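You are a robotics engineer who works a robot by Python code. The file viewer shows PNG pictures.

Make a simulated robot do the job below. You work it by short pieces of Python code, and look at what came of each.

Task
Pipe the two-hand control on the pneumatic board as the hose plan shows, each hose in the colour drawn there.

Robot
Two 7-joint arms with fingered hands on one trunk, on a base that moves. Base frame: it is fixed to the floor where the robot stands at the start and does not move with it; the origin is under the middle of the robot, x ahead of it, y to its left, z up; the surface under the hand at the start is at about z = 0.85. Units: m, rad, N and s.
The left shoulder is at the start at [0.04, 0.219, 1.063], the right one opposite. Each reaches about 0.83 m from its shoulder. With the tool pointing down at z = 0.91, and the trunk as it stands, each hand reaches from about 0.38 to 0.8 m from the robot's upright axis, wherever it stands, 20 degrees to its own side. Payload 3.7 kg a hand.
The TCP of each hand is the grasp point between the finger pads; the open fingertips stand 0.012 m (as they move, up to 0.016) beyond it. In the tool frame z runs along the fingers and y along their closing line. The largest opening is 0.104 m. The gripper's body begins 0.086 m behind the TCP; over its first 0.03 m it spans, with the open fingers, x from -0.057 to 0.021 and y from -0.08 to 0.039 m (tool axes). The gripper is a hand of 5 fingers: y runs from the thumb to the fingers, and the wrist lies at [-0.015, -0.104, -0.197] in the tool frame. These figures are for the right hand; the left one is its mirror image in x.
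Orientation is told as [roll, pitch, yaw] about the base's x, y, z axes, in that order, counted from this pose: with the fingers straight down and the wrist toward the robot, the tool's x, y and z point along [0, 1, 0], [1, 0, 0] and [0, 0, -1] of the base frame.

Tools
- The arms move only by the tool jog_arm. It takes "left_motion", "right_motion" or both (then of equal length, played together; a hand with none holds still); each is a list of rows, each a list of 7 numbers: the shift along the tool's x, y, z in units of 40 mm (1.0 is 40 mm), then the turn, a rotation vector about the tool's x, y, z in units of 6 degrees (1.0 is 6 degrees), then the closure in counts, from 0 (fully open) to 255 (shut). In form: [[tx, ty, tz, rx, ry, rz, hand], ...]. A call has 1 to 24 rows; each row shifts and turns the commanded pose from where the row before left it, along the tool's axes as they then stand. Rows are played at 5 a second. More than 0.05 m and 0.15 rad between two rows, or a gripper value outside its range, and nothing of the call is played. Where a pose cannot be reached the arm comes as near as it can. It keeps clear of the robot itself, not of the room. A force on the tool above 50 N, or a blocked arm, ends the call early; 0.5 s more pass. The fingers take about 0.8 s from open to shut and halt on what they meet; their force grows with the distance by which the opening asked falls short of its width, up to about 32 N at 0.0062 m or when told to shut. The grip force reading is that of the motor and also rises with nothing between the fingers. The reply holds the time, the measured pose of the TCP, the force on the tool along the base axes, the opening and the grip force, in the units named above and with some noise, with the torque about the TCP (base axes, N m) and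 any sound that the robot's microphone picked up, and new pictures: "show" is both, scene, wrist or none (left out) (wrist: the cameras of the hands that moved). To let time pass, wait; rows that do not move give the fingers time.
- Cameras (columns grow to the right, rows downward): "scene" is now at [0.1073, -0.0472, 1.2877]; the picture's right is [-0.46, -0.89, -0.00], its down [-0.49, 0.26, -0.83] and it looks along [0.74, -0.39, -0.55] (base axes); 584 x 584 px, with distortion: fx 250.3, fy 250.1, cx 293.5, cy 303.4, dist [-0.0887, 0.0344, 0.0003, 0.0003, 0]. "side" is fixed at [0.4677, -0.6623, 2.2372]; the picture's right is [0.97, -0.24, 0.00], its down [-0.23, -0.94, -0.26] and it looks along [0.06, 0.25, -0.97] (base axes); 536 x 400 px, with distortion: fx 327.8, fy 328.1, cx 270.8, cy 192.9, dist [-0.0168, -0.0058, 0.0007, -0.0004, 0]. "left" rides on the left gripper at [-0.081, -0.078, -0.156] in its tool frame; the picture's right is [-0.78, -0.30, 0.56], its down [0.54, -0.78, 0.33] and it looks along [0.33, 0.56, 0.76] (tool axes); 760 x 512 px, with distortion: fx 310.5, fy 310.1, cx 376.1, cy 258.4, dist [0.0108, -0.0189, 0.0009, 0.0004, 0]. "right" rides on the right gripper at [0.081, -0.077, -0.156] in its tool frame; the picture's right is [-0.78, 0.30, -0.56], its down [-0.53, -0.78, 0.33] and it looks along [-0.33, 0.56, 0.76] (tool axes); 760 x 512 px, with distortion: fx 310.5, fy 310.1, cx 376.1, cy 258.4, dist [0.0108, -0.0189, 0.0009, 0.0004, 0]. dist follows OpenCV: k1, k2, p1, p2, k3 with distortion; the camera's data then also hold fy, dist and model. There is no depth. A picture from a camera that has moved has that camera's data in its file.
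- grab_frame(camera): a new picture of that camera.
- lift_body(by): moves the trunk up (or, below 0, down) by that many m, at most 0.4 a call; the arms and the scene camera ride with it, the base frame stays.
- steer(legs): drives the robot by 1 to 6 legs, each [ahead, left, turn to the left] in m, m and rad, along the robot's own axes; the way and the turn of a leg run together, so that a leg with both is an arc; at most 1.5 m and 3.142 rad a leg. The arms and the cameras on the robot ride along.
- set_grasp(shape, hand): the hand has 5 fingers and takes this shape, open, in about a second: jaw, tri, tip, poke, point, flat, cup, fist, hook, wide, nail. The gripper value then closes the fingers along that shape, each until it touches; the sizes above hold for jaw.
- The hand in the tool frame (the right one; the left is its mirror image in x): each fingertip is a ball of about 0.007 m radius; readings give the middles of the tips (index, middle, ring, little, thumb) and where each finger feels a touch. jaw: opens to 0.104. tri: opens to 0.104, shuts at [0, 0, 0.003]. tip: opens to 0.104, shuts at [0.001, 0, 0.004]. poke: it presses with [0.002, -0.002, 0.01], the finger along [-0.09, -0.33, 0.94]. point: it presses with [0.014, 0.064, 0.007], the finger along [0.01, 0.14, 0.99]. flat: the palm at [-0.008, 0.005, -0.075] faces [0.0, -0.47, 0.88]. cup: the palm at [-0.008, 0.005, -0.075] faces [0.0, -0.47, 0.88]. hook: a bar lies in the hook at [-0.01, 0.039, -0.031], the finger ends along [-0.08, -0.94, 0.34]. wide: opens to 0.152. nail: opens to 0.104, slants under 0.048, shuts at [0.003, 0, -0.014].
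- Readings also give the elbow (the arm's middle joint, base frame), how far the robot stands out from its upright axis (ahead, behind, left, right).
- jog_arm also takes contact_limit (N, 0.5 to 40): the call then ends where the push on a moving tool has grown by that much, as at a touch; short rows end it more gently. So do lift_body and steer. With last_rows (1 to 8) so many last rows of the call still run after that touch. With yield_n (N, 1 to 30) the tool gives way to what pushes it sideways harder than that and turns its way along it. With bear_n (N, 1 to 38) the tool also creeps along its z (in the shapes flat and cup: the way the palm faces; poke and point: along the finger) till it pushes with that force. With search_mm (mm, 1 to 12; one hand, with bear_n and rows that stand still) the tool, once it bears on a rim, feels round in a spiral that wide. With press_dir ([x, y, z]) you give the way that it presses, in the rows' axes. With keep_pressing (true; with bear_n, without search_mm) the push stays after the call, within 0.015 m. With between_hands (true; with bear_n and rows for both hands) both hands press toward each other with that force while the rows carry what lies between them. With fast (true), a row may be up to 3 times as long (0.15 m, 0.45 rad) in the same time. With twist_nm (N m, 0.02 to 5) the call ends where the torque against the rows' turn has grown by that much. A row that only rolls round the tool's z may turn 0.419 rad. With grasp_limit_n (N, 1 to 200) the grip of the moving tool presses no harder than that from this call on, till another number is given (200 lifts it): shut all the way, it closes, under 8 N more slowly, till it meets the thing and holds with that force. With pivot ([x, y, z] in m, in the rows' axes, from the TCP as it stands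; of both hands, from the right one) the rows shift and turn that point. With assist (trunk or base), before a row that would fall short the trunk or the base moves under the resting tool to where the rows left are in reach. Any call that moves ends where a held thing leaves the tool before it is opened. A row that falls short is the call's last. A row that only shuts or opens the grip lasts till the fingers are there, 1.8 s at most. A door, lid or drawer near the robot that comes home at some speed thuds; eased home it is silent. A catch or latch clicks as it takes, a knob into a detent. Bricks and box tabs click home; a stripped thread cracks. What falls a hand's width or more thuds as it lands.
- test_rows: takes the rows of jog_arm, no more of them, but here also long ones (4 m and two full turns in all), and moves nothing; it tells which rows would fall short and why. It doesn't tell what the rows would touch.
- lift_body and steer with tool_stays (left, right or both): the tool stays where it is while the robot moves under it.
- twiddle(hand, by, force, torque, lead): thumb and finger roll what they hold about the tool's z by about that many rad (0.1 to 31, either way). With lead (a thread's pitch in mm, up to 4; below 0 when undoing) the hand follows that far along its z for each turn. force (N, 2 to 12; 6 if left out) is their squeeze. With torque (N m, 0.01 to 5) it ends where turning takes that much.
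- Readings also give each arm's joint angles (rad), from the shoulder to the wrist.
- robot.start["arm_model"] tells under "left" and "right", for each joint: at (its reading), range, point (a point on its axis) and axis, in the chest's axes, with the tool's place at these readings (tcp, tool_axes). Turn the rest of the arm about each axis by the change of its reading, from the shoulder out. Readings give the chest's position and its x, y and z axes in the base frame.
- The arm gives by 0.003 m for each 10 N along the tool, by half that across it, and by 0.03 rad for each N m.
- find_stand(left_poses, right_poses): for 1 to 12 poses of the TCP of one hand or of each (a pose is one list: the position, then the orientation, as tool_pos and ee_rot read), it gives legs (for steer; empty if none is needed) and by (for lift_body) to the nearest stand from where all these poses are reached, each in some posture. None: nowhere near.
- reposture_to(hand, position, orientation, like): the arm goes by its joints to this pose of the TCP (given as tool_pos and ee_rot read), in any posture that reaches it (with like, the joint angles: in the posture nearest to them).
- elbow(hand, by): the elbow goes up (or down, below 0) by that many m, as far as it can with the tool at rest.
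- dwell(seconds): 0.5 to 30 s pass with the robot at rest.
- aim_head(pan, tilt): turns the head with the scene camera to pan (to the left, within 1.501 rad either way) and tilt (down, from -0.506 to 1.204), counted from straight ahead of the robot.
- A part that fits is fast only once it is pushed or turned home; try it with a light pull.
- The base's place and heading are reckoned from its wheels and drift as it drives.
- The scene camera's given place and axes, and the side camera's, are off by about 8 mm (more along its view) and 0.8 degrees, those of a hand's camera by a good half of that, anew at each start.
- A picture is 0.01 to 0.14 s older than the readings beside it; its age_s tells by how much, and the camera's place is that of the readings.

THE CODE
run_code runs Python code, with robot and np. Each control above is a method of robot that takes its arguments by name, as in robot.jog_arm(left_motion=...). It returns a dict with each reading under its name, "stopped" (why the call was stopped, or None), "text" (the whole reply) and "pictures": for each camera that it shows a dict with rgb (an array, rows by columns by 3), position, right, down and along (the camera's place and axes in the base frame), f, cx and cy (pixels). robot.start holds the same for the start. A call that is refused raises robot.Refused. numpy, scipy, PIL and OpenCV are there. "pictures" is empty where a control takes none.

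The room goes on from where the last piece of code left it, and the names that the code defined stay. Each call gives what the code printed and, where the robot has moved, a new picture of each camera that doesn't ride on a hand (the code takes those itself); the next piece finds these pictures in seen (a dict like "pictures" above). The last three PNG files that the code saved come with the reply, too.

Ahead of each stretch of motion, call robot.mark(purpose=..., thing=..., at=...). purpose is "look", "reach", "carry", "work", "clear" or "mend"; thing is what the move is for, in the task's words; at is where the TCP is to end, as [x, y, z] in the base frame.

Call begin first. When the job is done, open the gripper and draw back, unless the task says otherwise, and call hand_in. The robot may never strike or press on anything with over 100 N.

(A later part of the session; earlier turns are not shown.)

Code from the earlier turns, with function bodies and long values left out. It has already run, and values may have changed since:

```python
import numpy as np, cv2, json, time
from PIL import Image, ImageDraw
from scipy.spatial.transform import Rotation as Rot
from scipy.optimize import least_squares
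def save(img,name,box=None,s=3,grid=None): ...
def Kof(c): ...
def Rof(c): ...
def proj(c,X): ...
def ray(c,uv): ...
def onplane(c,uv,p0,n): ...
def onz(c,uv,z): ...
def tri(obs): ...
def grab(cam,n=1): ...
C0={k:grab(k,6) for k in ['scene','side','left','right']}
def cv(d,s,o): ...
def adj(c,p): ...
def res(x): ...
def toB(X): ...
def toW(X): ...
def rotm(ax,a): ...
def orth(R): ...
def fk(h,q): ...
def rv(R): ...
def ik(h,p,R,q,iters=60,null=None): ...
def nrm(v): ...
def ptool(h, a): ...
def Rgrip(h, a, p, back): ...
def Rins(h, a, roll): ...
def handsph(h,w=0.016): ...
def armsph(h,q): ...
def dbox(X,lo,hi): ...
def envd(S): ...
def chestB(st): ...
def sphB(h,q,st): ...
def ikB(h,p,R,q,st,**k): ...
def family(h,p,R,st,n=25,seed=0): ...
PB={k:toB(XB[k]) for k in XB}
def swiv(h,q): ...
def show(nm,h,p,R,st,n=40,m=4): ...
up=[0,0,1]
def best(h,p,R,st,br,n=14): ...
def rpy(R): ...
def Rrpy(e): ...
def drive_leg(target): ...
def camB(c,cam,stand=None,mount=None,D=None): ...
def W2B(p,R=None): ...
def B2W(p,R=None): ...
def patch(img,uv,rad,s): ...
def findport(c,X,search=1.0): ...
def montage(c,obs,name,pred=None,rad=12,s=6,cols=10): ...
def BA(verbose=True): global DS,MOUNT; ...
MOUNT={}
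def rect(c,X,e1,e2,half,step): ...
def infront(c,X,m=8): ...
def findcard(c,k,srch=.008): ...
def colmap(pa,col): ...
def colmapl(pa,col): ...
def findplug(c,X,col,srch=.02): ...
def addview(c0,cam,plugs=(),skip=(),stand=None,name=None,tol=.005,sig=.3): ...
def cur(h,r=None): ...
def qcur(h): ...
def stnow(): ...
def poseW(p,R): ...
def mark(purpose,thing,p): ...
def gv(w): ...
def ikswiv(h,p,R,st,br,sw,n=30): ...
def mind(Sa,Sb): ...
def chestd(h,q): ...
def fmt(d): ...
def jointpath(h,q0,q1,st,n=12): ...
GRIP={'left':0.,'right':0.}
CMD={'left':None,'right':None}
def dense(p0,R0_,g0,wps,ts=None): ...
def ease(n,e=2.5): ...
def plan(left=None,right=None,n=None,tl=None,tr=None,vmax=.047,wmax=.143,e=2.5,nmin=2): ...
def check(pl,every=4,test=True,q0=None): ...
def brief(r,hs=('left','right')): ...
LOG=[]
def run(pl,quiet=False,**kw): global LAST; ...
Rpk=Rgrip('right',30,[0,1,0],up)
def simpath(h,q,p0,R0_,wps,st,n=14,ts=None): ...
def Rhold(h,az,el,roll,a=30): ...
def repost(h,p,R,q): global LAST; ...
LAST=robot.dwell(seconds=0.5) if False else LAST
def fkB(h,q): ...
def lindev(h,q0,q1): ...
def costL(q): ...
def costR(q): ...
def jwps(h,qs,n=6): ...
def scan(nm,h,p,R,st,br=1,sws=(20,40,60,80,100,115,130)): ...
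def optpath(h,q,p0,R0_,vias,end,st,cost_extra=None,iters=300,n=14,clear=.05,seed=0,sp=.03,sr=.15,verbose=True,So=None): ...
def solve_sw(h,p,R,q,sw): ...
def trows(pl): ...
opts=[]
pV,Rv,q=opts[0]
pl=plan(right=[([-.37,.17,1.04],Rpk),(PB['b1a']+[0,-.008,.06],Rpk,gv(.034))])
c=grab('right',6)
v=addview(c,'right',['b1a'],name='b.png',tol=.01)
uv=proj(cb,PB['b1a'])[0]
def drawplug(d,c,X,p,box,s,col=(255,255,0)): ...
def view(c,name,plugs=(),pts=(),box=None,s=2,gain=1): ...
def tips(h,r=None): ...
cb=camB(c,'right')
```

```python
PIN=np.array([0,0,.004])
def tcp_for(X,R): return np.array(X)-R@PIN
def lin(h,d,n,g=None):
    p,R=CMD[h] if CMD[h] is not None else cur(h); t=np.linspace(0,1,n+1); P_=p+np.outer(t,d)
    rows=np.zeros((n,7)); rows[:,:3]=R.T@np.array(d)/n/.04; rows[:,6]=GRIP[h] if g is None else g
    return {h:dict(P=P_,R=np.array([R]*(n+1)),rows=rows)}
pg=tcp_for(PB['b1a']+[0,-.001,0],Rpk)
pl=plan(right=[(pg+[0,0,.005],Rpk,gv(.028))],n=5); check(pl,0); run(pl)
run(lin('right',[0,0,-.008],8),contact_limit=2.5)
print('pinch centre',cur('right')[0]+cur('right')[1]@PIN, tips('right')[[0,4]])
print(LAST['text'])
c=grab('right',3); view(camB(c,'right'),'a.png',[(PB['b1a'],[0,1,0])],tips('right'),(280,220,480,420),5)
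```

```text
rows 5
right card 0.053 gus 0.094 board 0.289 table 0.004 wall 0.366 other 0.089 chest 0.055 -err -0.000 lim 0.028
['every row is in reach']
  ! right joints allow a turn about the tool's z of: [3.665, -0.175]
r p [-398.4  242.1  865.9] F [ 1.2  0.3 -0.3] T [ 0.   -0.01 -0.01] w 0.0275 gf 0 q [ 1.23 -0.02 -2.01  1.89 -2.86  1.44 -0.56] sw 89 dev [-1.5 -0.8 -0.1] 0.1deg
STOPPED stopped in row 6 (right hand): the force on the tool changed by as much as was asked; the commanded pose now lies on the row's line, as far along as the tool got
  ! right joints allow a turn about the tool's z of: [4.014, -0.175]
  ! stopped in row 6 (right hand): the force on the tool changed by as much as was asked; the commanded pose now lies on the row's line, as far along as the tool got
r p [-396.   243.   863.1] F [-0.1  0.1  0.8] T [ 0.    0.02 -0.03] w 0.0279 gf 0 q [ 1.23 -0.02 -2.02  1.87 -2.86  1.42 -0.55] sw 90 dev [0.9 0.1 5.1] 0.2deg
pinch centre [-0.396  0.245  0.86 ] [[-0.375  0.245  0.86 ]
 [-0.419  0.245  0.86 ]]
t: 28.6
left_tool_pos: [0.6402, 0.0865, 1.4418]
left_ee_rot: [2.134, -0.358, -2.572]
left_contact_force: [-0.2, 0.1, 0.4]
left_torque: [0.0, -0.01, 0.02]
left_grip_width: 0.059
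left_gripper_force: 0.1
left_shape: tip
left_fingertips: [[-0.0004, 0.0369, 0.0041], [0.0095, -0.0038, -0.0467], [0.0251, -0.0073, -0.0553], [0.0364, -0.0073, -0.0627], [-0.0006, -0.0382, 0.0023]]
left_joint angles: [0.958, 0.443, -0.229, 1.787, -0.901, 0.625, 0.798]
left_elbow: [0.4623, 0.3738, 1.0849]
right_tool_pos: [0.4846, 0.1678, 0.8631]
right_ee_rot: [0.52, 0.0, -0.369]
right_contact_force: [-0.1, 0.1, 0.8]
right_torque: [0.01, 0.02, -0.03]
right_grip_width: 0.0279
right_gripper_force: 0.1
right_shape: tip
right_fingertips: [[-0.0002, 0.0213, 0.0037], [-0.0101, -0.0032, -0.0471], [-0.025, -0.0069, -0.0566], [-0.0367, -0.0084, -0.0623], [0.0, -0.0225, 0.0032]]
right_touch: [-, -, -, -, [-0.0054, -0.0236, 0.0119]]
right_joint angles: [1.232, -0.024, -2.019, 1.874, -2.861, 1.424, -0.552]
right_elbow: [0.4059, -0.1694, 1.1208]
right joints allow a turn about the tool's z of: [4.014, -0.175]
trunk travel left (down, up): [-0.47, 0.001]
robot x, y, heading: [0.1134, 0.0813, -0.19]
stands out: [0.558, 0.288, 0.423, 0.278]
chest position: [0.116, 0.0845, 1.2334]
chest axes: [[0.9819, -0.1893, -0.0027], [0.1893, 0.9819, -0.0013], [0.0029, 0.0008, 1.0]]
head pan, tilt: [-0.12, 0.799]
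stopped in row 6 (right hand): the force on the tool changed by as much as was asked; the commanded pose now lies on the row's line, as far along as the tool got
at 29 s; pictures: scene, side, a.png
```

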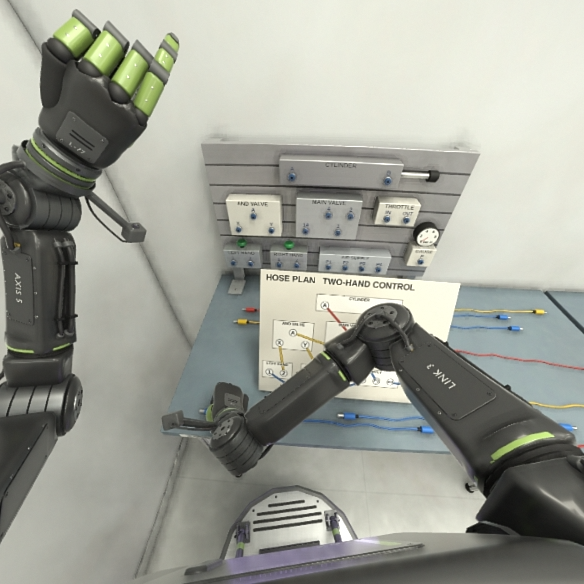

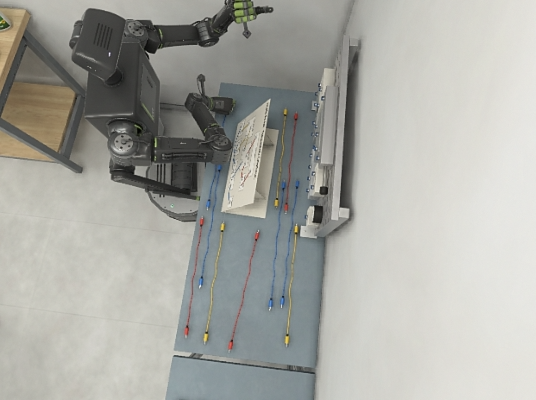

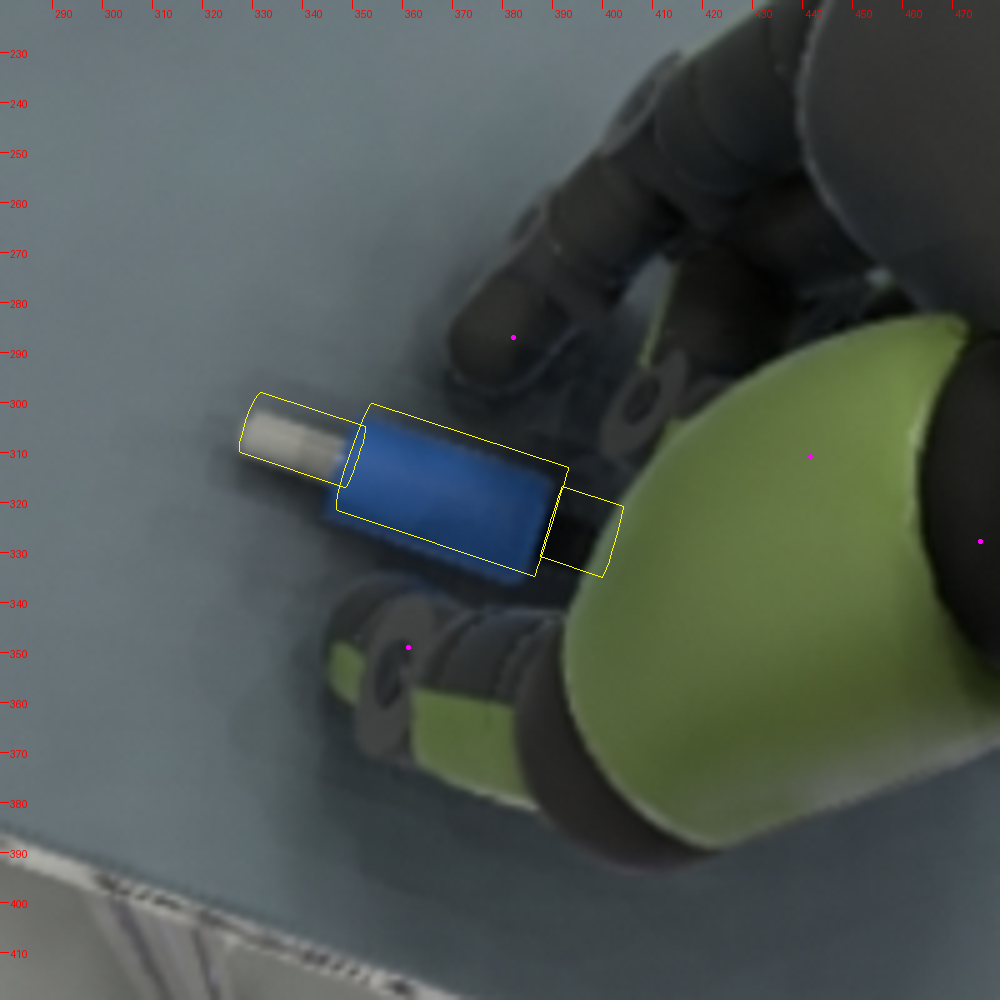

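```python
def grip(h,g,n=1,**kw):
    global LAST
    LAST=robot.jog_arm(**{h+'_motion':[[0,0,0,0,0,0,g]]*n},**kw); GRIP[h]=g; LOG.append(LAST); brief(LAST,[h]); print('   tips',LAST[h+'_fingertips'][0],LAST[h+'_fingertips'][4],'touch',LAST.get(h+'_touch'))
grip('right',255,2)
ps=np.array([robot.grab_frame(camera='right')['pictures']['right']['position'] for i in range(6)]); print(ps.std(0)*1000)
c=grab('right',3); view(camB(c,'right'),'a.png',[(PB['b1a'],[0,1,0])],tips('right'),(300,240,460,400),6,gain=1.4)
```

```text
! right joints allow a turn about the tool's z of: [4.014, -0.175]
r p [-395.5  244.6  867.6] F [1.6 0.5 9.6] T [ 0.01 -0.1  -0.01] w 0.0083 gf 32 q [ 1.24 -0.02 -2.02  1.88 -2.86  1.43 -0.55] sw 90
   tips [0.0014, 0.0097, 0.0029] [-0.0031, -0.0031, 0.0] touch [[-0.0023, 0.0084, 0.0069], None, None, None, [-0.0037, -0.0014, 0.0044]]
[0. 0. 0.]
at 30 s; pictures: scene, side, a.png
```

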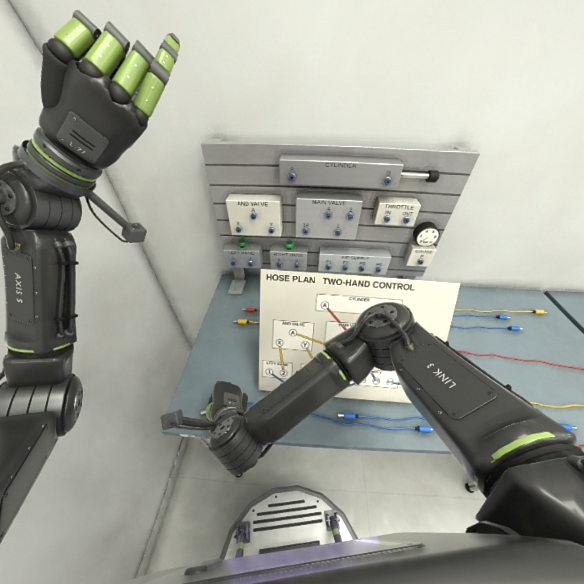

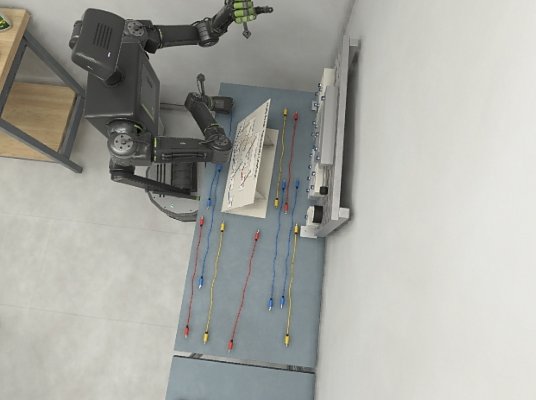

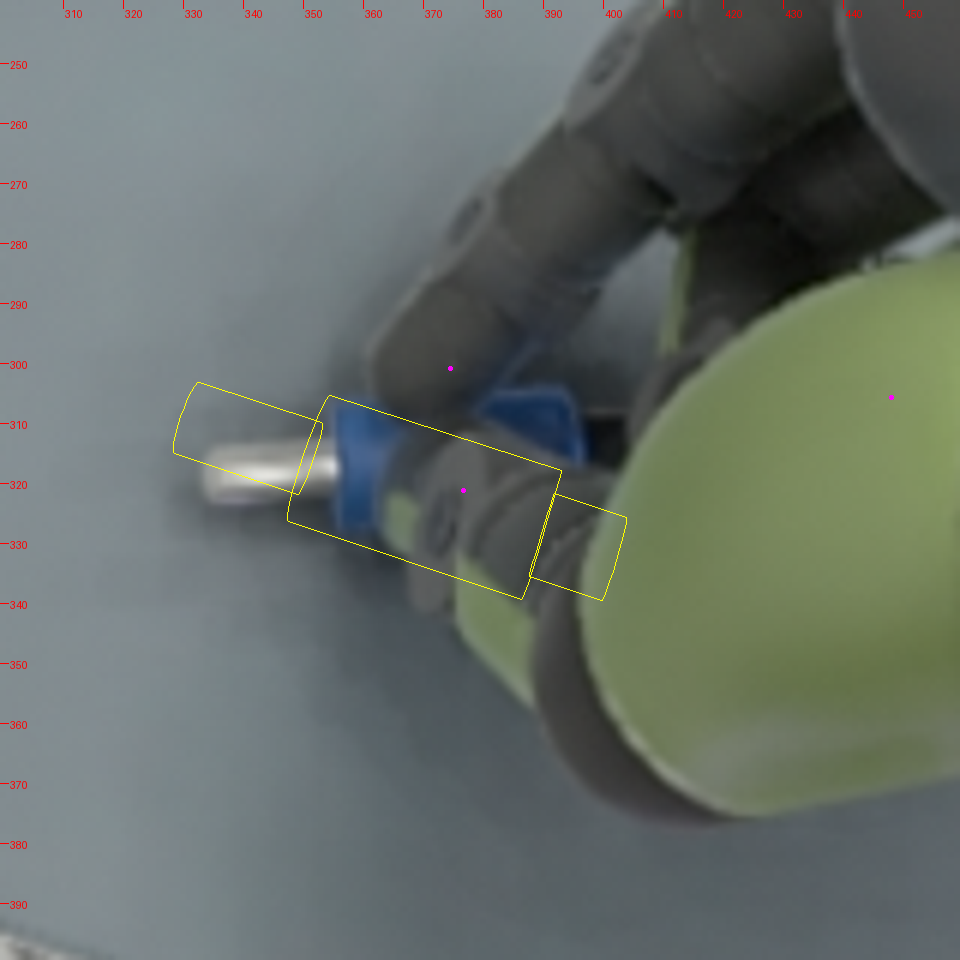

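```python
p,R=cur('right'); mark('mend','blue hose',p+[0,0,.002])
CMD['right']=None
pl=lin('right',[0,0,.003],2,gv(.032)); run(pl); CMD['right']=None
print(LAST['text'])
c=grab('right',3); view(camB(c,'right'),'a.png',[(PB['b1a'],[0,1,0])],tips('right'),(300,240,460,400),6,gain=1.4)
```

```text
! right joints allow a turn about the tool's z of: [3.84, -0.175]
r p [-396.5  243.1  866. ] F [1.1 0.3 0.1] T [ 0.01 -0.04 -0.02] w 0.0329 gf 0 q [ 1.24 -0.03 -2.02  1.88 -2.86  1.43 -0.55] sw 90 dev [-1.  -1.5 -4.6] 0.5deg
t: 31.4
left_tool_pos: [0.6403, 0.0863, 1.4418]
left_ee_rot: [2.134, -0.358, -2.572]
left_contact_force: [-0.5, -0.2, -0.1]
left_torque: [0.0, -0.03, -0.03]
left_grip_width: 0.059
left_gripper_force: 0.0
left_shape: tip
left_fingertips: [[-0.0004, 0.0369, 0.0041], [0.0095, -0.0038, -0.0467], [0.0251, -0.0073, -0.0553], [0.0364, -0.0073, -0.0627], [-0.0006, -0.0382, 0.0023]]
left_joint angles: [0.96, 0.443, -0.229, 1.787, -0.901, 0.625, 0.798]
left_elbow: [0.4623, 0.3738, 1.0849]
right_tool_pos: [0.4842, 0.1681, 0.866]
right_ee_rot: [0.519, 0.0, -0.368]
right_contact_force: [1.1, -0.1, 0.1]
right_torque: [0.0, -0.04, -0.02]
right_grip_width: 0.0329
right_gripper_force: 0.1
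right_shape: tip
right_fingertips: [[0.0011, 0.0257, 0.0036], [-0.008, -0.0029, -0.0527], [-0.024, -0.007, -0.0605], [-0.0368, -0.0076, -0.0662], [-0.0015, -0.023, 0.0021]]
right_joint angles: [1.237, -0.026, -2.016, 1.883, -2.855, 1.433, -0.552]
right_elbow: [0.4056, -0.1715, 1.1205]
right joints allow a turn about the tool's z of: [3.84, -0.175]
trunk travel left (down, up): [-0.47, 0.001]
robot x, y, heading: [0.1134, 0.0813, -0.19]
stands out: [0.558, 0.288, 0.423, 0.278]
chest position: [0.1161, 0.0845, 1.2334]
chest axes: [[0.9819, -0.1894, -0.0028], [0.1894, 0.9819, -0.0013], [0.003, 0.0008, 1.0]]
head pan, tilt: [-0.12, 0.799]
at 32 s; pictures: scene, side, a.png
```

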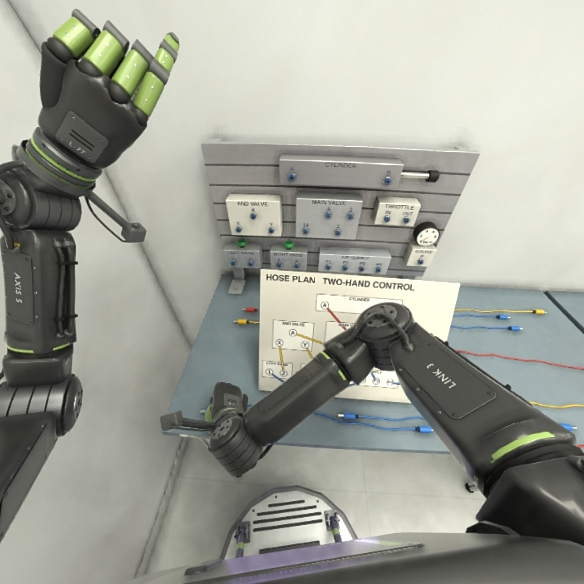

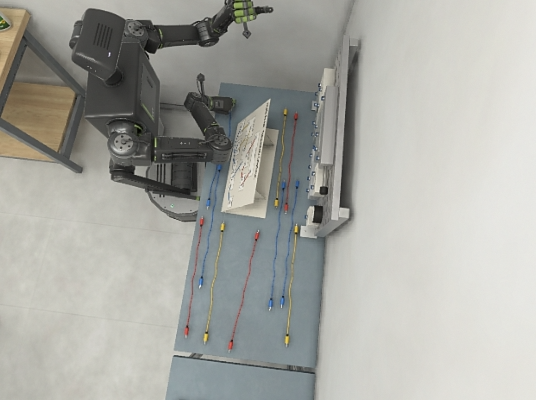

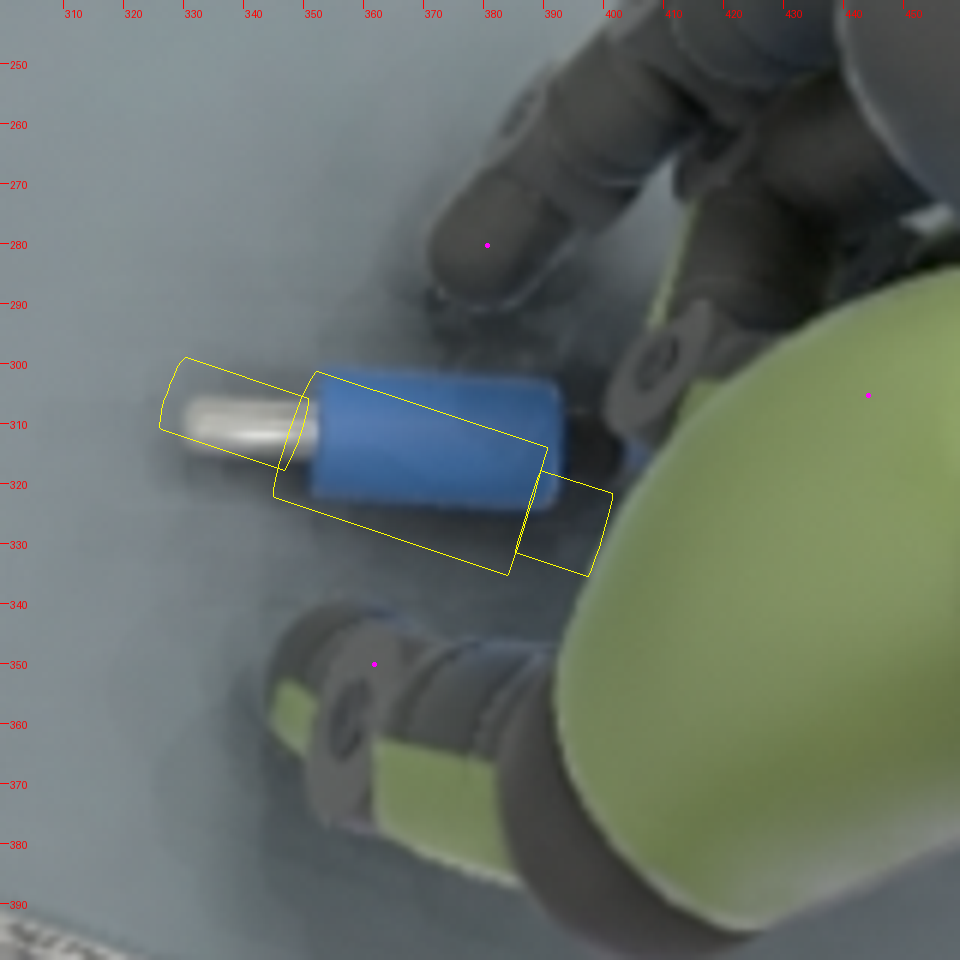

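```python
lib6='''
RBODY=.007; HB=.013
def hullpts(c,X,p,t0,t1,r,n=20):
    p=nrm(p); e1=nrm(np.cross(p,[.1,.2,1]) if abs(p[2])<.8 else np.cross(p,[1,.1,.1])); e2=np.cross(p,e1); a=np.linspace(0,2*np.pi,n,endpoint=False)
    ring=r*(np.outer(np.cos(a),e1)+np.outer(np.sin(a),e2))
    pts=proj(c,np.vstack([X+t0*p+ring,X+t1*p+ring]))
    from scipy.spatial import ConvexHull
    return ConvexHull(pts).equations
def sdist(eq,U): return (U@eq[:,:2].T+eq[:,2]).max(1)
def fitplug(cs,X0,p0,col,flat=False,occl=True,prior=None,verbose=True):
    X0=np.array(X0,float); p0=nrm(p0); e1=nrm(np.cross(p0,[0,0,1.]) if abs(p0[2])<.8 else np.cross(p0,[1,0,0])); e2=np.cross(p0,e1)
    def pose(x): return X0+x[:3]*.001,nrm(p0+x[3]*.05*e1+x[4]*.05*e2)
    x=np.zeros(5)
    for soft in (2.,1.,.55):
        X,p=pose(x); D=[]
        for c in cs:
            uv=proj(c,X)[0]; rad=int(c['f']*.03/np.linalg.norm(X-c['position'])*1.3)+6; H,W=c['rgb'].shape[:2]
            xs,ys=np.meshgrid(np.arange(max(0,int(uv[0])-rad),min(W,int(uv[0])+rad)),np.arange(max(0,int(uv[1])-rad),min(H,int(uv[1])+rad)))
            U=np.c_[xs.ravel(),ys.ravel()].astype(float); px=c['rgb'][ys.ravel(),xs.ravel()]
            d=sdist(hullpts(c,X,p,-HB,HB,RBODY),U); k=d<2.5+3*soft; U,px,d=U[k],px[k],d[k]
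            m=colmapl(px,col); hi=np.percentile(m[d<0],75); lo=np.median(m[d>1.5]); sc=np.clip((m-lo)/(hi-lo)*1.5-.12,0,1)
            dark=(px.max(1)<.62*np.median(px.max(1)[(d<0)&(sc>.8)]))&(sc<.5) if occl else np.zeros(len(U),bool)
            D.append((c,U,sc,dark))
        def f(x):
            X,p=pose(x); r=[]
            for c,U,sc,dark in D:
                m=1/(1+np.exp(np.clip(sdist(hullpts(c,X,p,-HB,HB,RBODY),U)/soft*1.7,-30,30))); e=m-sc
                r.append(np.where(dark&(e>0),e*.35,e))
            if flat: r.append([x[2]*20,p[2]*500])
            if prior is not None: r.append(prior(X,p))
            r.append(x*.02)
            return np.concatenate(r)
        s=least_squares(f,x,diff_step=None,x_scale=1,max_nfev=30); x=s.x
    X,p=pose(x)
    if verbose: print('plug',(X*1000).round(1),p.round(3),'rms %.2f'%np.sqrt(np.mean(s.fun**2)))
    return X,p
'''
open('lib6.py','w').write(lib6); exec(lib6)
cb=camB(c,'right'); X0_=onz(cb,[372.2,312.5],.857)
X,p=fitplug([cb],X0_,[-.28,1,0],'b',flat=True,occl=False)
view(cb,'a.png',[(X,p)],tips('right'),(300,240,460,400),6,gain=1.4)
def Rpick(h,p,a=30,roll=6):
    R=Rgrip(h,a,p,up); return Rgrip(h,a,p,np.array([0,0,1.])+np.tan(np.radians(roll))*R[:,1])
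Rp=Rpick('right',p); pg=tcp_for(X+[0,0,.0035],Rp)
pl=plan(right=[(pg,Rp,gv(.028))]); check(pl,1)
```

```text
plug [-392.   244.8  857. ] [-0.265  0.964 -0.   ] rms 0.08
rows 4
   1 r [-0.4   0.24  0.87] [ 1.26 -0.01 -2.03  1.89 -2.84  1.37 -0.56] sw 92
   2 r [-0.39  0.24  0.86] [ 1.3   0.04 -2.04  1.89 -2.81  1.23 -0.63] sw 94
   3 r [-0.39  0.24  0.86] [ 1.33  0.08 -2.04  1.88 -2.77  1.08 -0.71] sw 97
   4 r [-0.39  0.24  0.86] [ 1.35  0.09 -2.05  1.87 -2.75  1.02 -0.74] sw 98
right card 0.037 gus 0.088 board 0.276 table 0.002 wall 0.364 other 0.104 chest 0.063 -err -0.000 lim 0.020
['every row is in reach']
at 32 s; pictures: scene, side, a.png
```

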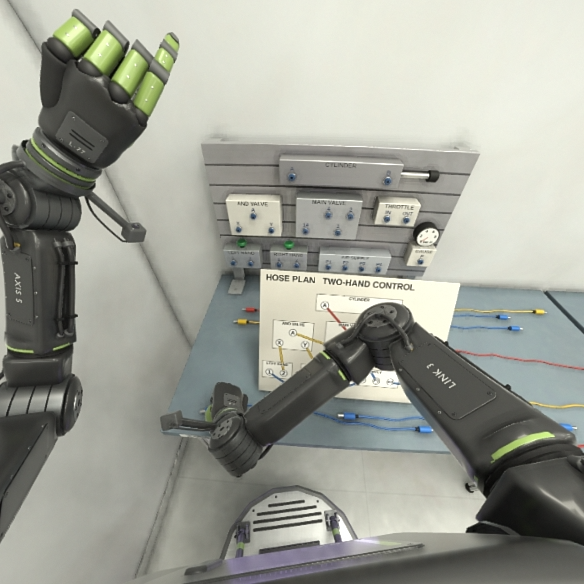

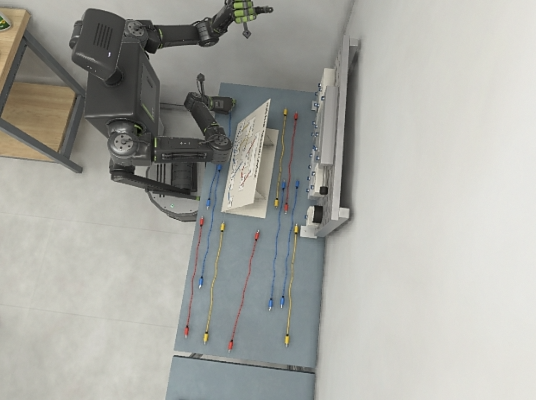

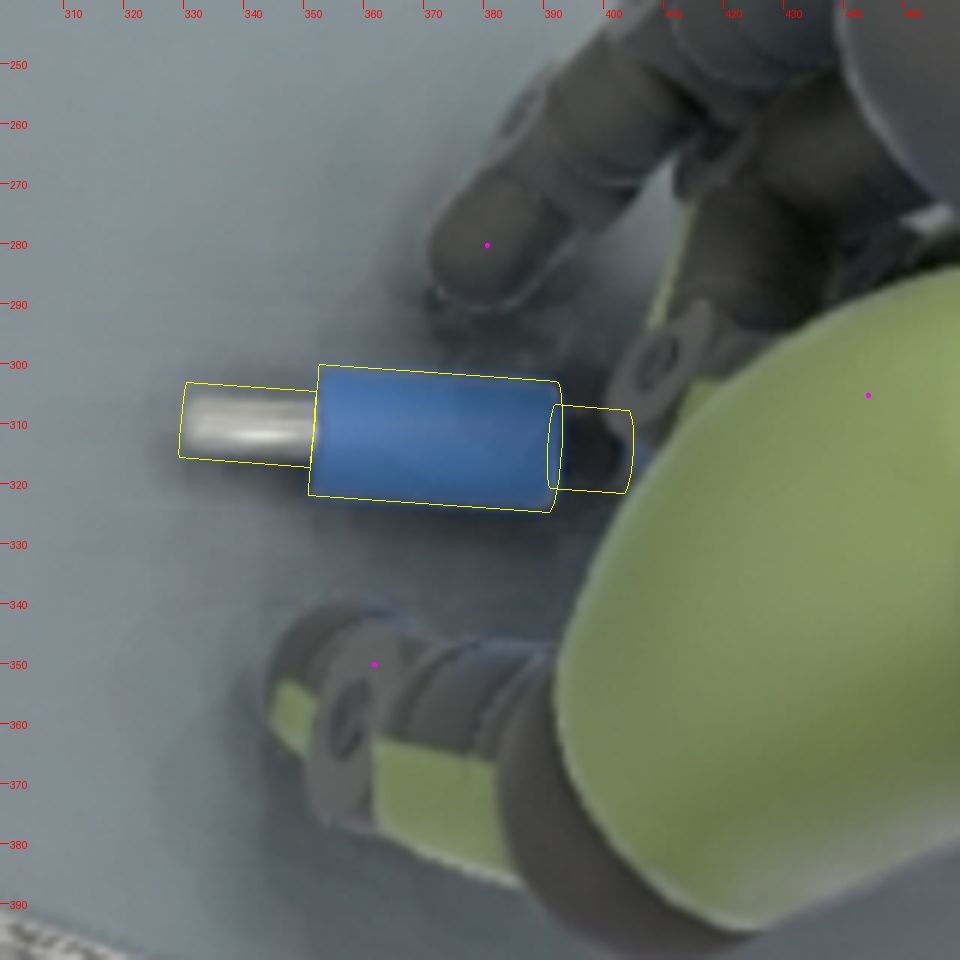

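```python
mark('mend','blue hose',pg)
run(pl,quiet=True)
dn=(Rp.T@np.array([0,0,-1.])).tolist()
LAST=robot.jog_arm(right_motion=[[0,0,0,0,0,0,GRIP['right']]]*4,bear_n=5,press_dir=dn); brief(LAST,['right']); print(LAST['right_fingertips'][0],LAST['right_fingertips'][4],LAST.get('right_touch'))
grip('right',255,3,bear_n=5,press_dir=dn,grasp_limit_n=6)
c=grab('right',3); view(camB(c,'right'),'a.png',[(X,p)],tips('right'),(300,240,460,400),6,gain=1.4)
```

```text
! right joints allow a turn about the tool's z of: [5.411, 0.0]
r p [-390.3  242.9  864.1] F [-0.2 -1.5  5.3] T [ 0.06 -0.1  -0.01] w 0.0268 gf 0 q [ 1.33  0.09 -2.03  1.87 -2.76  1.03 -0.76] sw 97 dev [ 0.8 -0.1  0.2] 0.5deg
[0.0, 0.0193, 0.0045] [-0.0012, -0.0213, 0.0031] [[-0.0043, 0.0211, 0.0105], None, None, None, None]
  ! right joints allow a turn about the tool's z of: [5.411, 0.0]
r p [-390.9  241.6  863.3] F [ 0.6 -1.   5.6] T [ 0.01  0.   -0.03] w 0.0094 gf 6 q [ 1.33  0.09 -2.03  1.87 -2.76  1.03 -0.76] sw 97 dev [ 0.2 -1.4 -0.6] 0.5deg
   tips [0.0004, 0.0098, 0.004] [0.0002, -0.0138, 0.0029] touch [[-0.0007, 0.0078, 0.0068], None, None, None, [-0.0004, -0.0069, 0.0038]]
at 36 s; pictures: scene, side, a.png
```

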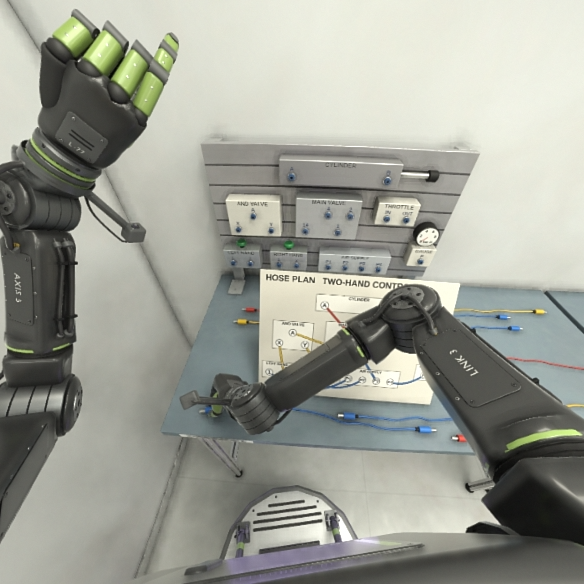

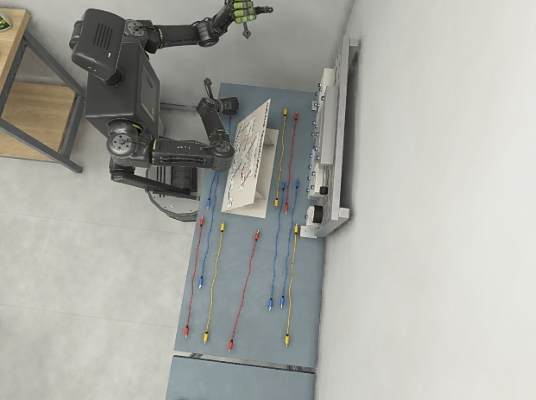

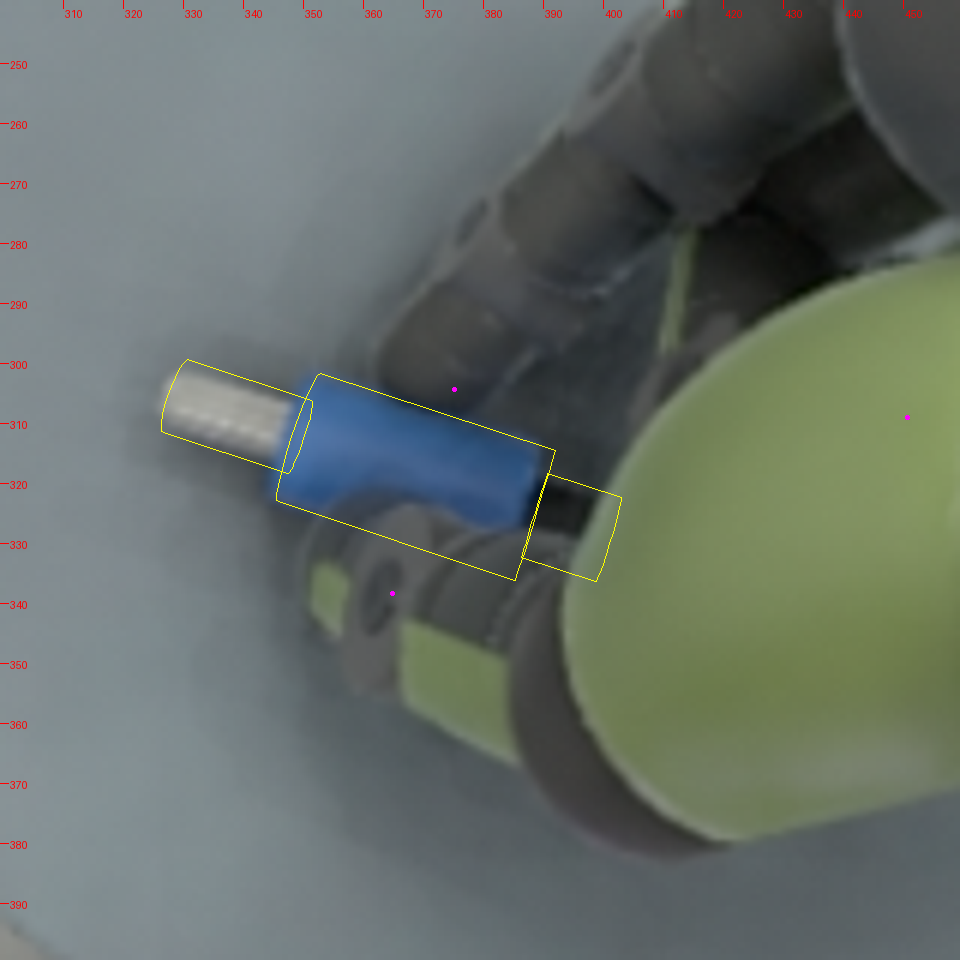

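```python
CMD['right']=None
mark('carry','blue hose',cur('right')[0]+[0,0,.03])
run(lin('right',[0,0,.03],4)); CMD['right']=None
print(LAST['right_fingertips'][0],LAST['right_fingertips'][4],LAST.get('right_touch'))
grip('right',255,2,grasp_limit_n=12)
c=grab('right',3); p_,R_=cur('right'); view(camB(c,'right'),'a.png',[(p_+R_@PIN,R_@ptool('right',30))],tips('right'),(300,240,460,400),6,gain=1.4)
```

```text
! right joints allow a turn about the tool's z of: [5.411, -0.175]
r p [-390.1  244.7  891.5] F [-0.5  0.5  0.2] T [-0.    0.03 -0.01] w 0.0100 gf 3 q [ 1.39  0.1  -1.99  1.92 -2.69  1.06 -0.78] sw 97 dev [ 0.8  3.1 -1.8] 0.3deg
[0.0004, 0.0115, 0.0044] [0.0002, -0.0138, 0.0029] [[0.0003, 0.0068, 0.0049], None, None, None, [-0.0011, -0.0072, 0.0046]]
  ! right joints allow a turn about the tool's z of: [5.411, -0.175]
r p [-390.1  244.6  891.1] F [-0.5  0.5 -0.5] T [-0.01  0.02 -0.02] w 0.0097 gf 5 q [ 1.39  0.1  -1.99  1.92 -2.69  1.06 -0.78] sw 97
   tips [0.001, 0.0104, 0.0039] [0.0002, -0.0138, 0.0029] touch [[-0.0001, 0.0053, 0.0051], None, None, None, [-0.0012, -0.0062, 0.0044]]
at 38 s; pictures: scene, side, a.png
```

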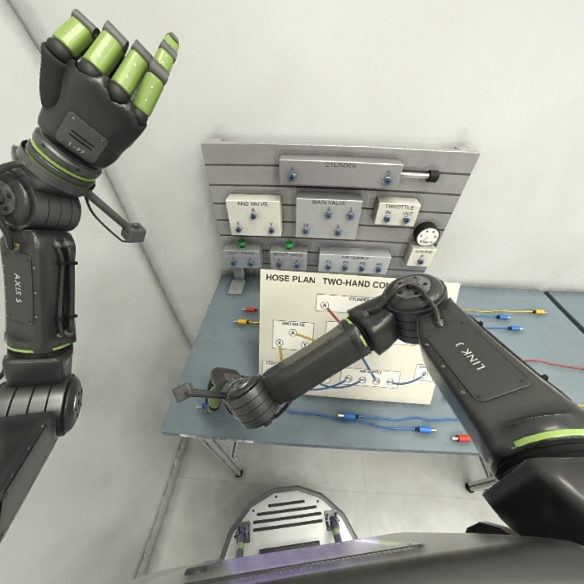

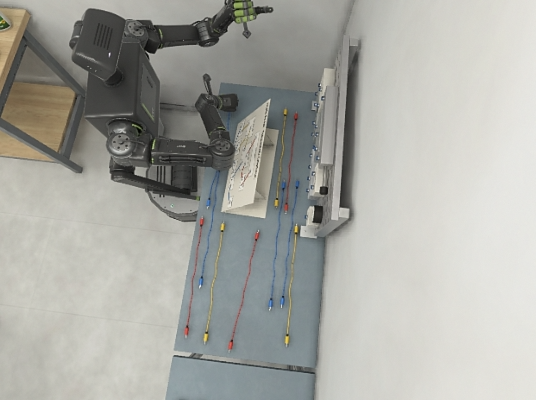

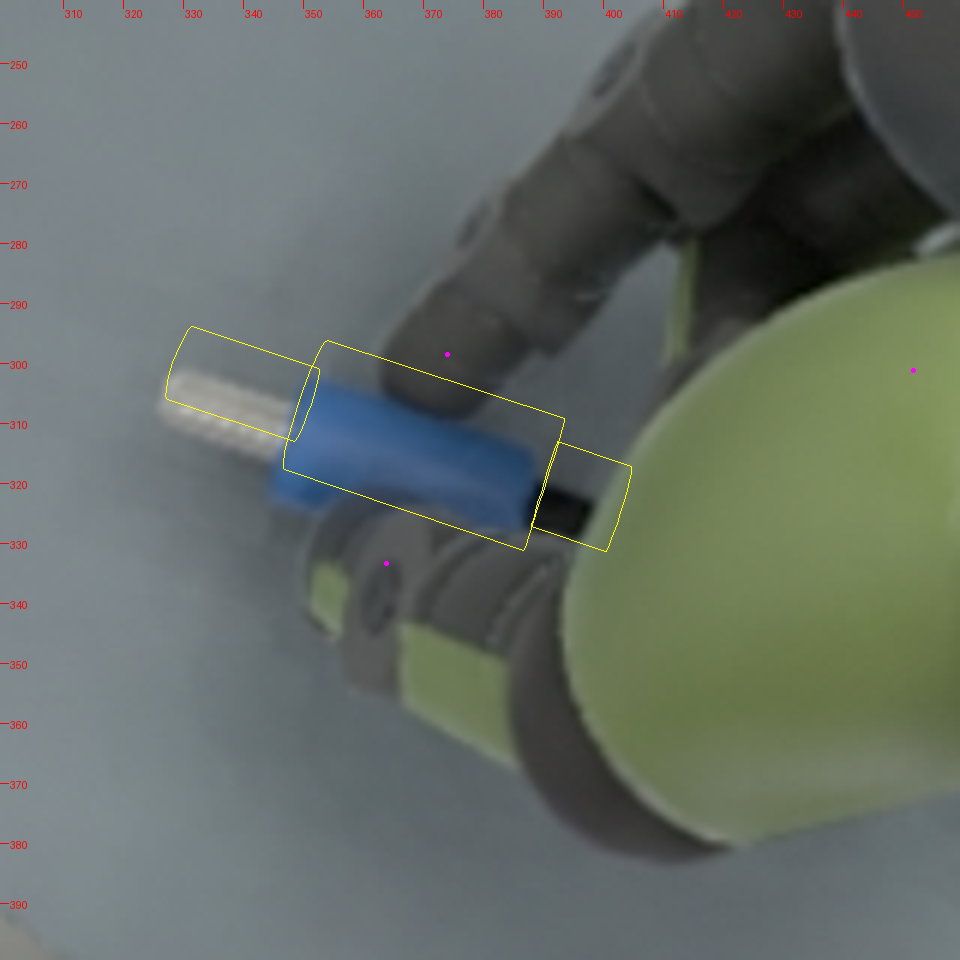

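```python
def camT(h):   # calibrated hand camera in the tool frame
    c=dict(C0[h]); st0=robot.start; Rt=Rrpy(st0[h+'_ee_rot'])
    c['position'],Rr=CT[h]; m=MOUNT[h]; c['position']=c['position']+Rr@m[:3]; c['right'],c['down'],c['along']=(Rr@Rot.from_rotvec(m[3:]).as_matrix()).T; return c
acc={'left':[],'right':[]}
for r in [robot.start]:
    for h in acc:
        c_=r['pictures'][h]; Rt=Rrpy(r[h+'_ee_rot']); print(h,Rt.T@(c_['position']-r[h+'_tool_pos']),(Rt.T@Rof(c_)).T.round(4).tolist())
LAST=robot.jog_arm(right_motion=[[0,0,0,0,0,0,255]]*5,grasp_limit_n=20,show='wrist'); brief(LAST,['right']); print(LAST['right_fingertips'][0],LAST['right_fingertips'][4],LAST.get('right_touch'))
c=grab('right',3)
for c_ in (LAST['pictures']['right'],c):
    Rt=Rrpy(LAST['right_ee_rot']); print((Rt.T@(c_['position']-LAST['right_tool_pos']))*1000,(Rt.T@Rof(c_)).T.round(4).tolist())
p_,R_=cur('right'); view(camB(c,'right'),'a.png',[(p_+R_@PIN,R_@ptool('right',30))],tips('right'),(300,240,460,400),6,gain=1.4)
```

```text
left [-0.082 -0.078 -0.156] [[-0.7758, -0.2947, 0.5579], [0.5343, -0.7771, 0.3326], [0.3355, 0.5561, 0.7604]]
right [ 0.081 -0.079 -0.156] [[-0.7758, 0.2981, -0.5561], [-0.5352, -0.7777, 0.3297], [-0.3342, 0.5534, 0.7629]]
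  ! right joints allow a turn about the tool's z of: [5.411, -0.175]
r p [-390.1  244.6  891.1] F [-0.7 -0.4 -0.6] T [ 0.02 -0.02 -0.01] w 0.0081 gf 9 q [ 1.39  0.1  -1.99  1.92 -2.69  1.06 -0.78] sw 97
[0.001, 0.0104, 0.0039] [0.0001, -0.0122, 0.003] [[-0.0001, 0.0058, 0.0056], None, None, None, [-0.0003, -0.0069, 0.0037]]
[  80.373  -78.351 -154.13 ] [[-0.7749, 0.2977, -0.5576], [-0.536, -0.777, 0.33], [-0.335, 0.5546, 0.7617]]
[  80.373  -78.351 -154.13 ] [[-0.7749, 0.2977, -0.5576], [-0.536, -0.777, 0.33], [-0.335, 0.5546, 0.7617]]
at 39 s; pictures: scene, side, a.png
```

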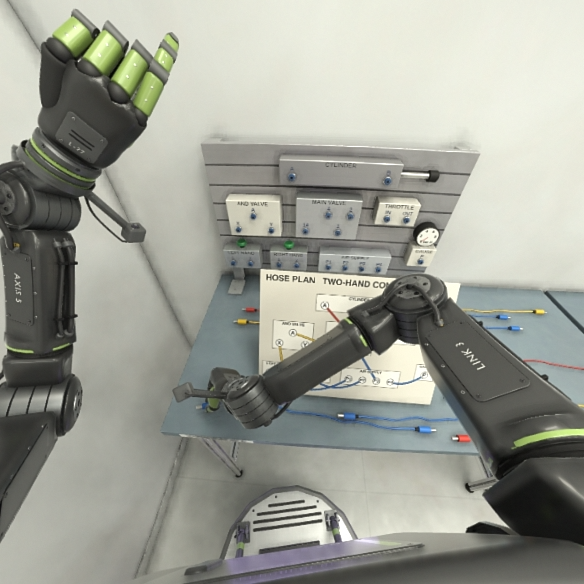

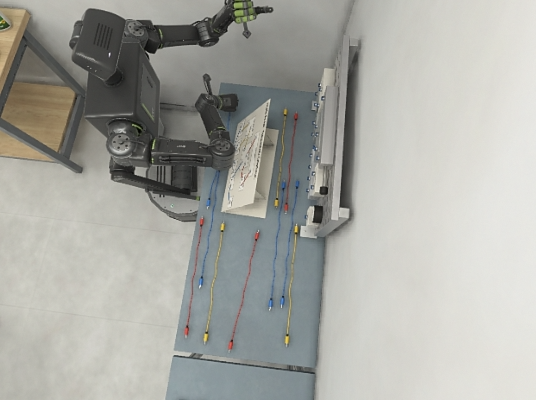

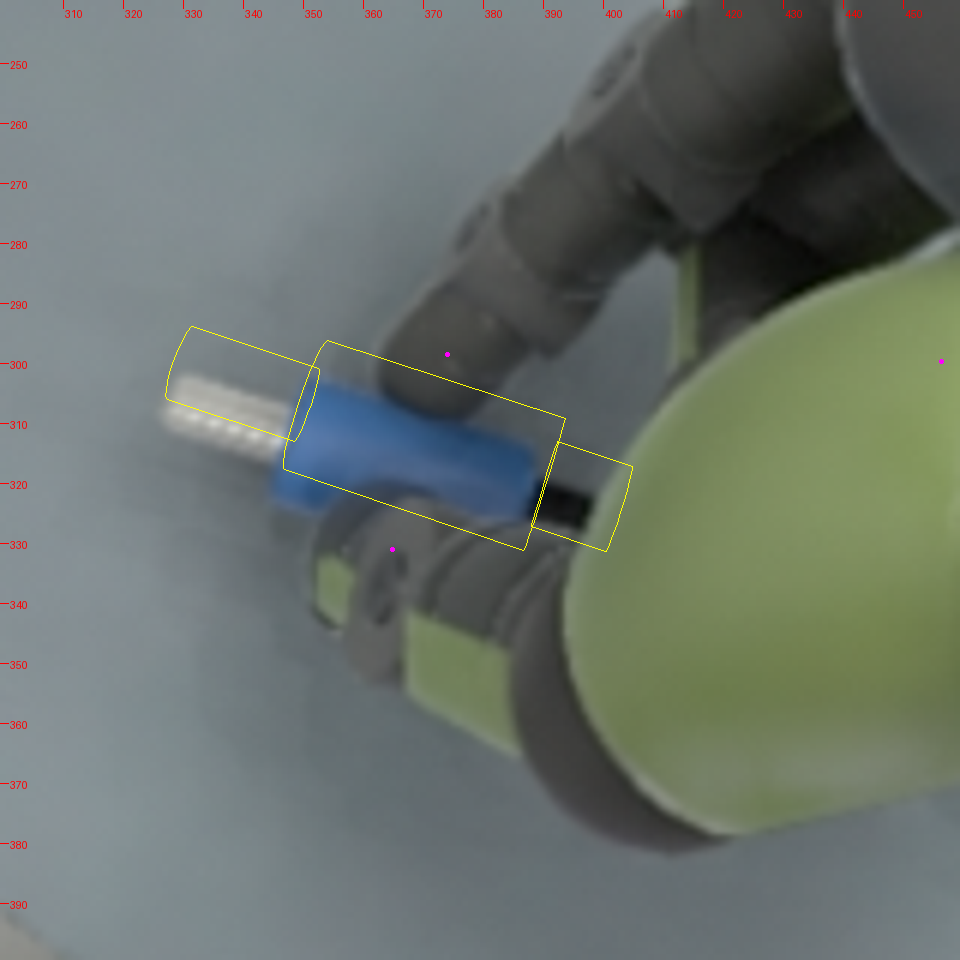

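```python
st=stnow(); t_,Rc=chestB(st)
bdir=nrm([-1,1,0]); Rdg=Rgrip('left',30,[0,0,-1],bdir); Dg=np.array([-.37,.07,.92])
RH=Rhold('right',75,60,25); pH=np.array([-.363,.095,1.405])
p_,R_=cur('right'); pl_,Rl_=cur('left')
def slerp(Ra,Rb,s): return Rot.from_rotvec(rv(Rb@Ra.T)*s).as_matrix()@Ra
wr=[([-.385,.16,1.0],slerp(R_,RH,.12)),([-.365,.07,1.2],slerp(R_,RH,.55)),(pH,RH)]
wl=[([-.22,.29,1.33],slerp(Rl_,Rdg,.3)),([-.30,.28,1.1],slerp(Rl_,Rdg,.75)),(Dg+bdir*.085,Rdg,gv(.06))]
pl=plan(left=wl,right=wr,n=24); Q=check(pl,3)
```

```text
rows 24
   3 l [-0.22  0.26  1.39] [ 0.9   0.55 -0.18  1.71 -0.82  0.85  0.79] sw 27
   3 r [-0.39  0.21  0.93] [ 1.45  0.24 -1.96  2.09 -2.69  1.07 -0.75] sw 98
   6 l [-0.22  0.29  1.32] [ 0.85  0.66 -0.19  1.61 -0.78  1.1   0.76] sw 33
   6 r [-0.39  0.17  0.99] [ 1.57  0.45 -1.91  2.31 -2.62  1.05 -0.75] sw 99
   9 l [-0.24  0.29  1.23] [ 0.73  0.75 -0.22  1.64 -0.79  1.23  0.74] sw 40
   9 r [-0.38  0.12  1.06] [ 1.68  0.7  -1.84  2.46 -2.52  0.94 -0.76] sw 99
   12 l [-0.28  0.28  1.15] [ 0.56  0.84 -0.24  1.73 -0.83  1.3   0.69] sw 48
   12 r [-0.37  0.09  1.13] [ 1.29  0.93 -1.2   2.46 -2.14  0.97 -1.17] sw 78
   15 l [-0.31  0.27  1.07] [ 0.4   0.9  -0.26  1.81 -0.89  1.3   0.63] sw 55
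   15 r [-0.36  0.07  1.2 ] [ 0.83  0.63 -0.4   2.46 -1.98  1.4  -1.36] sw 43
   18 l [-0.35  0.24  1.01] [ 0.24  0.92 -0.32  1.95 -1.01  1.21  0.62] sw 60
   18 r [-0.36  0.07  1.28] [ 0.88  0.15 -0.08  2.46 -2.07  1.85 -1.33] sw 10
   21 l [-0.4   0.18  0.95] [ 0.13  0.88 -0.46  2.1  -1.22  1.06  0.68] sw 62
   21 r [-0.36  0.08  1.35] [ 1.05 -0.02 -0.04  2.46 -2.2   1.96 -1.15] sw 2
   24 l [-0.43  0.13  0.92] [ 0.1   0.83 -0.6   2.18 -1.43  0.98  0.79] sw 59
   24 r [-0.36  0.1   1.4 ] [ 1.17 -0.09 -0.07  2.4  -2.3   1.94 -1.04] sw 3
left card 0.095 gus 0.122 board 0.211 table 0.060 wall 0.045 other 0.124 chest 0.106 -err -0.000 lim 0.334
right card 0.047 gus 0.046 board 0.265 table 0.034 wall 0.366 other 0.124 chest 0.083 -err -0.020 lim 0.030
['right hand would fall short: row 12, 15 (row 12: joint 4 at its end (1 is at the shoulder); short by 0.018 m and 0.035 rad; another posture of the arm reaches the last pose; with assist the robot looks for a place from which the rows are in reach)']
at 39 s; pictures: scene, side
```

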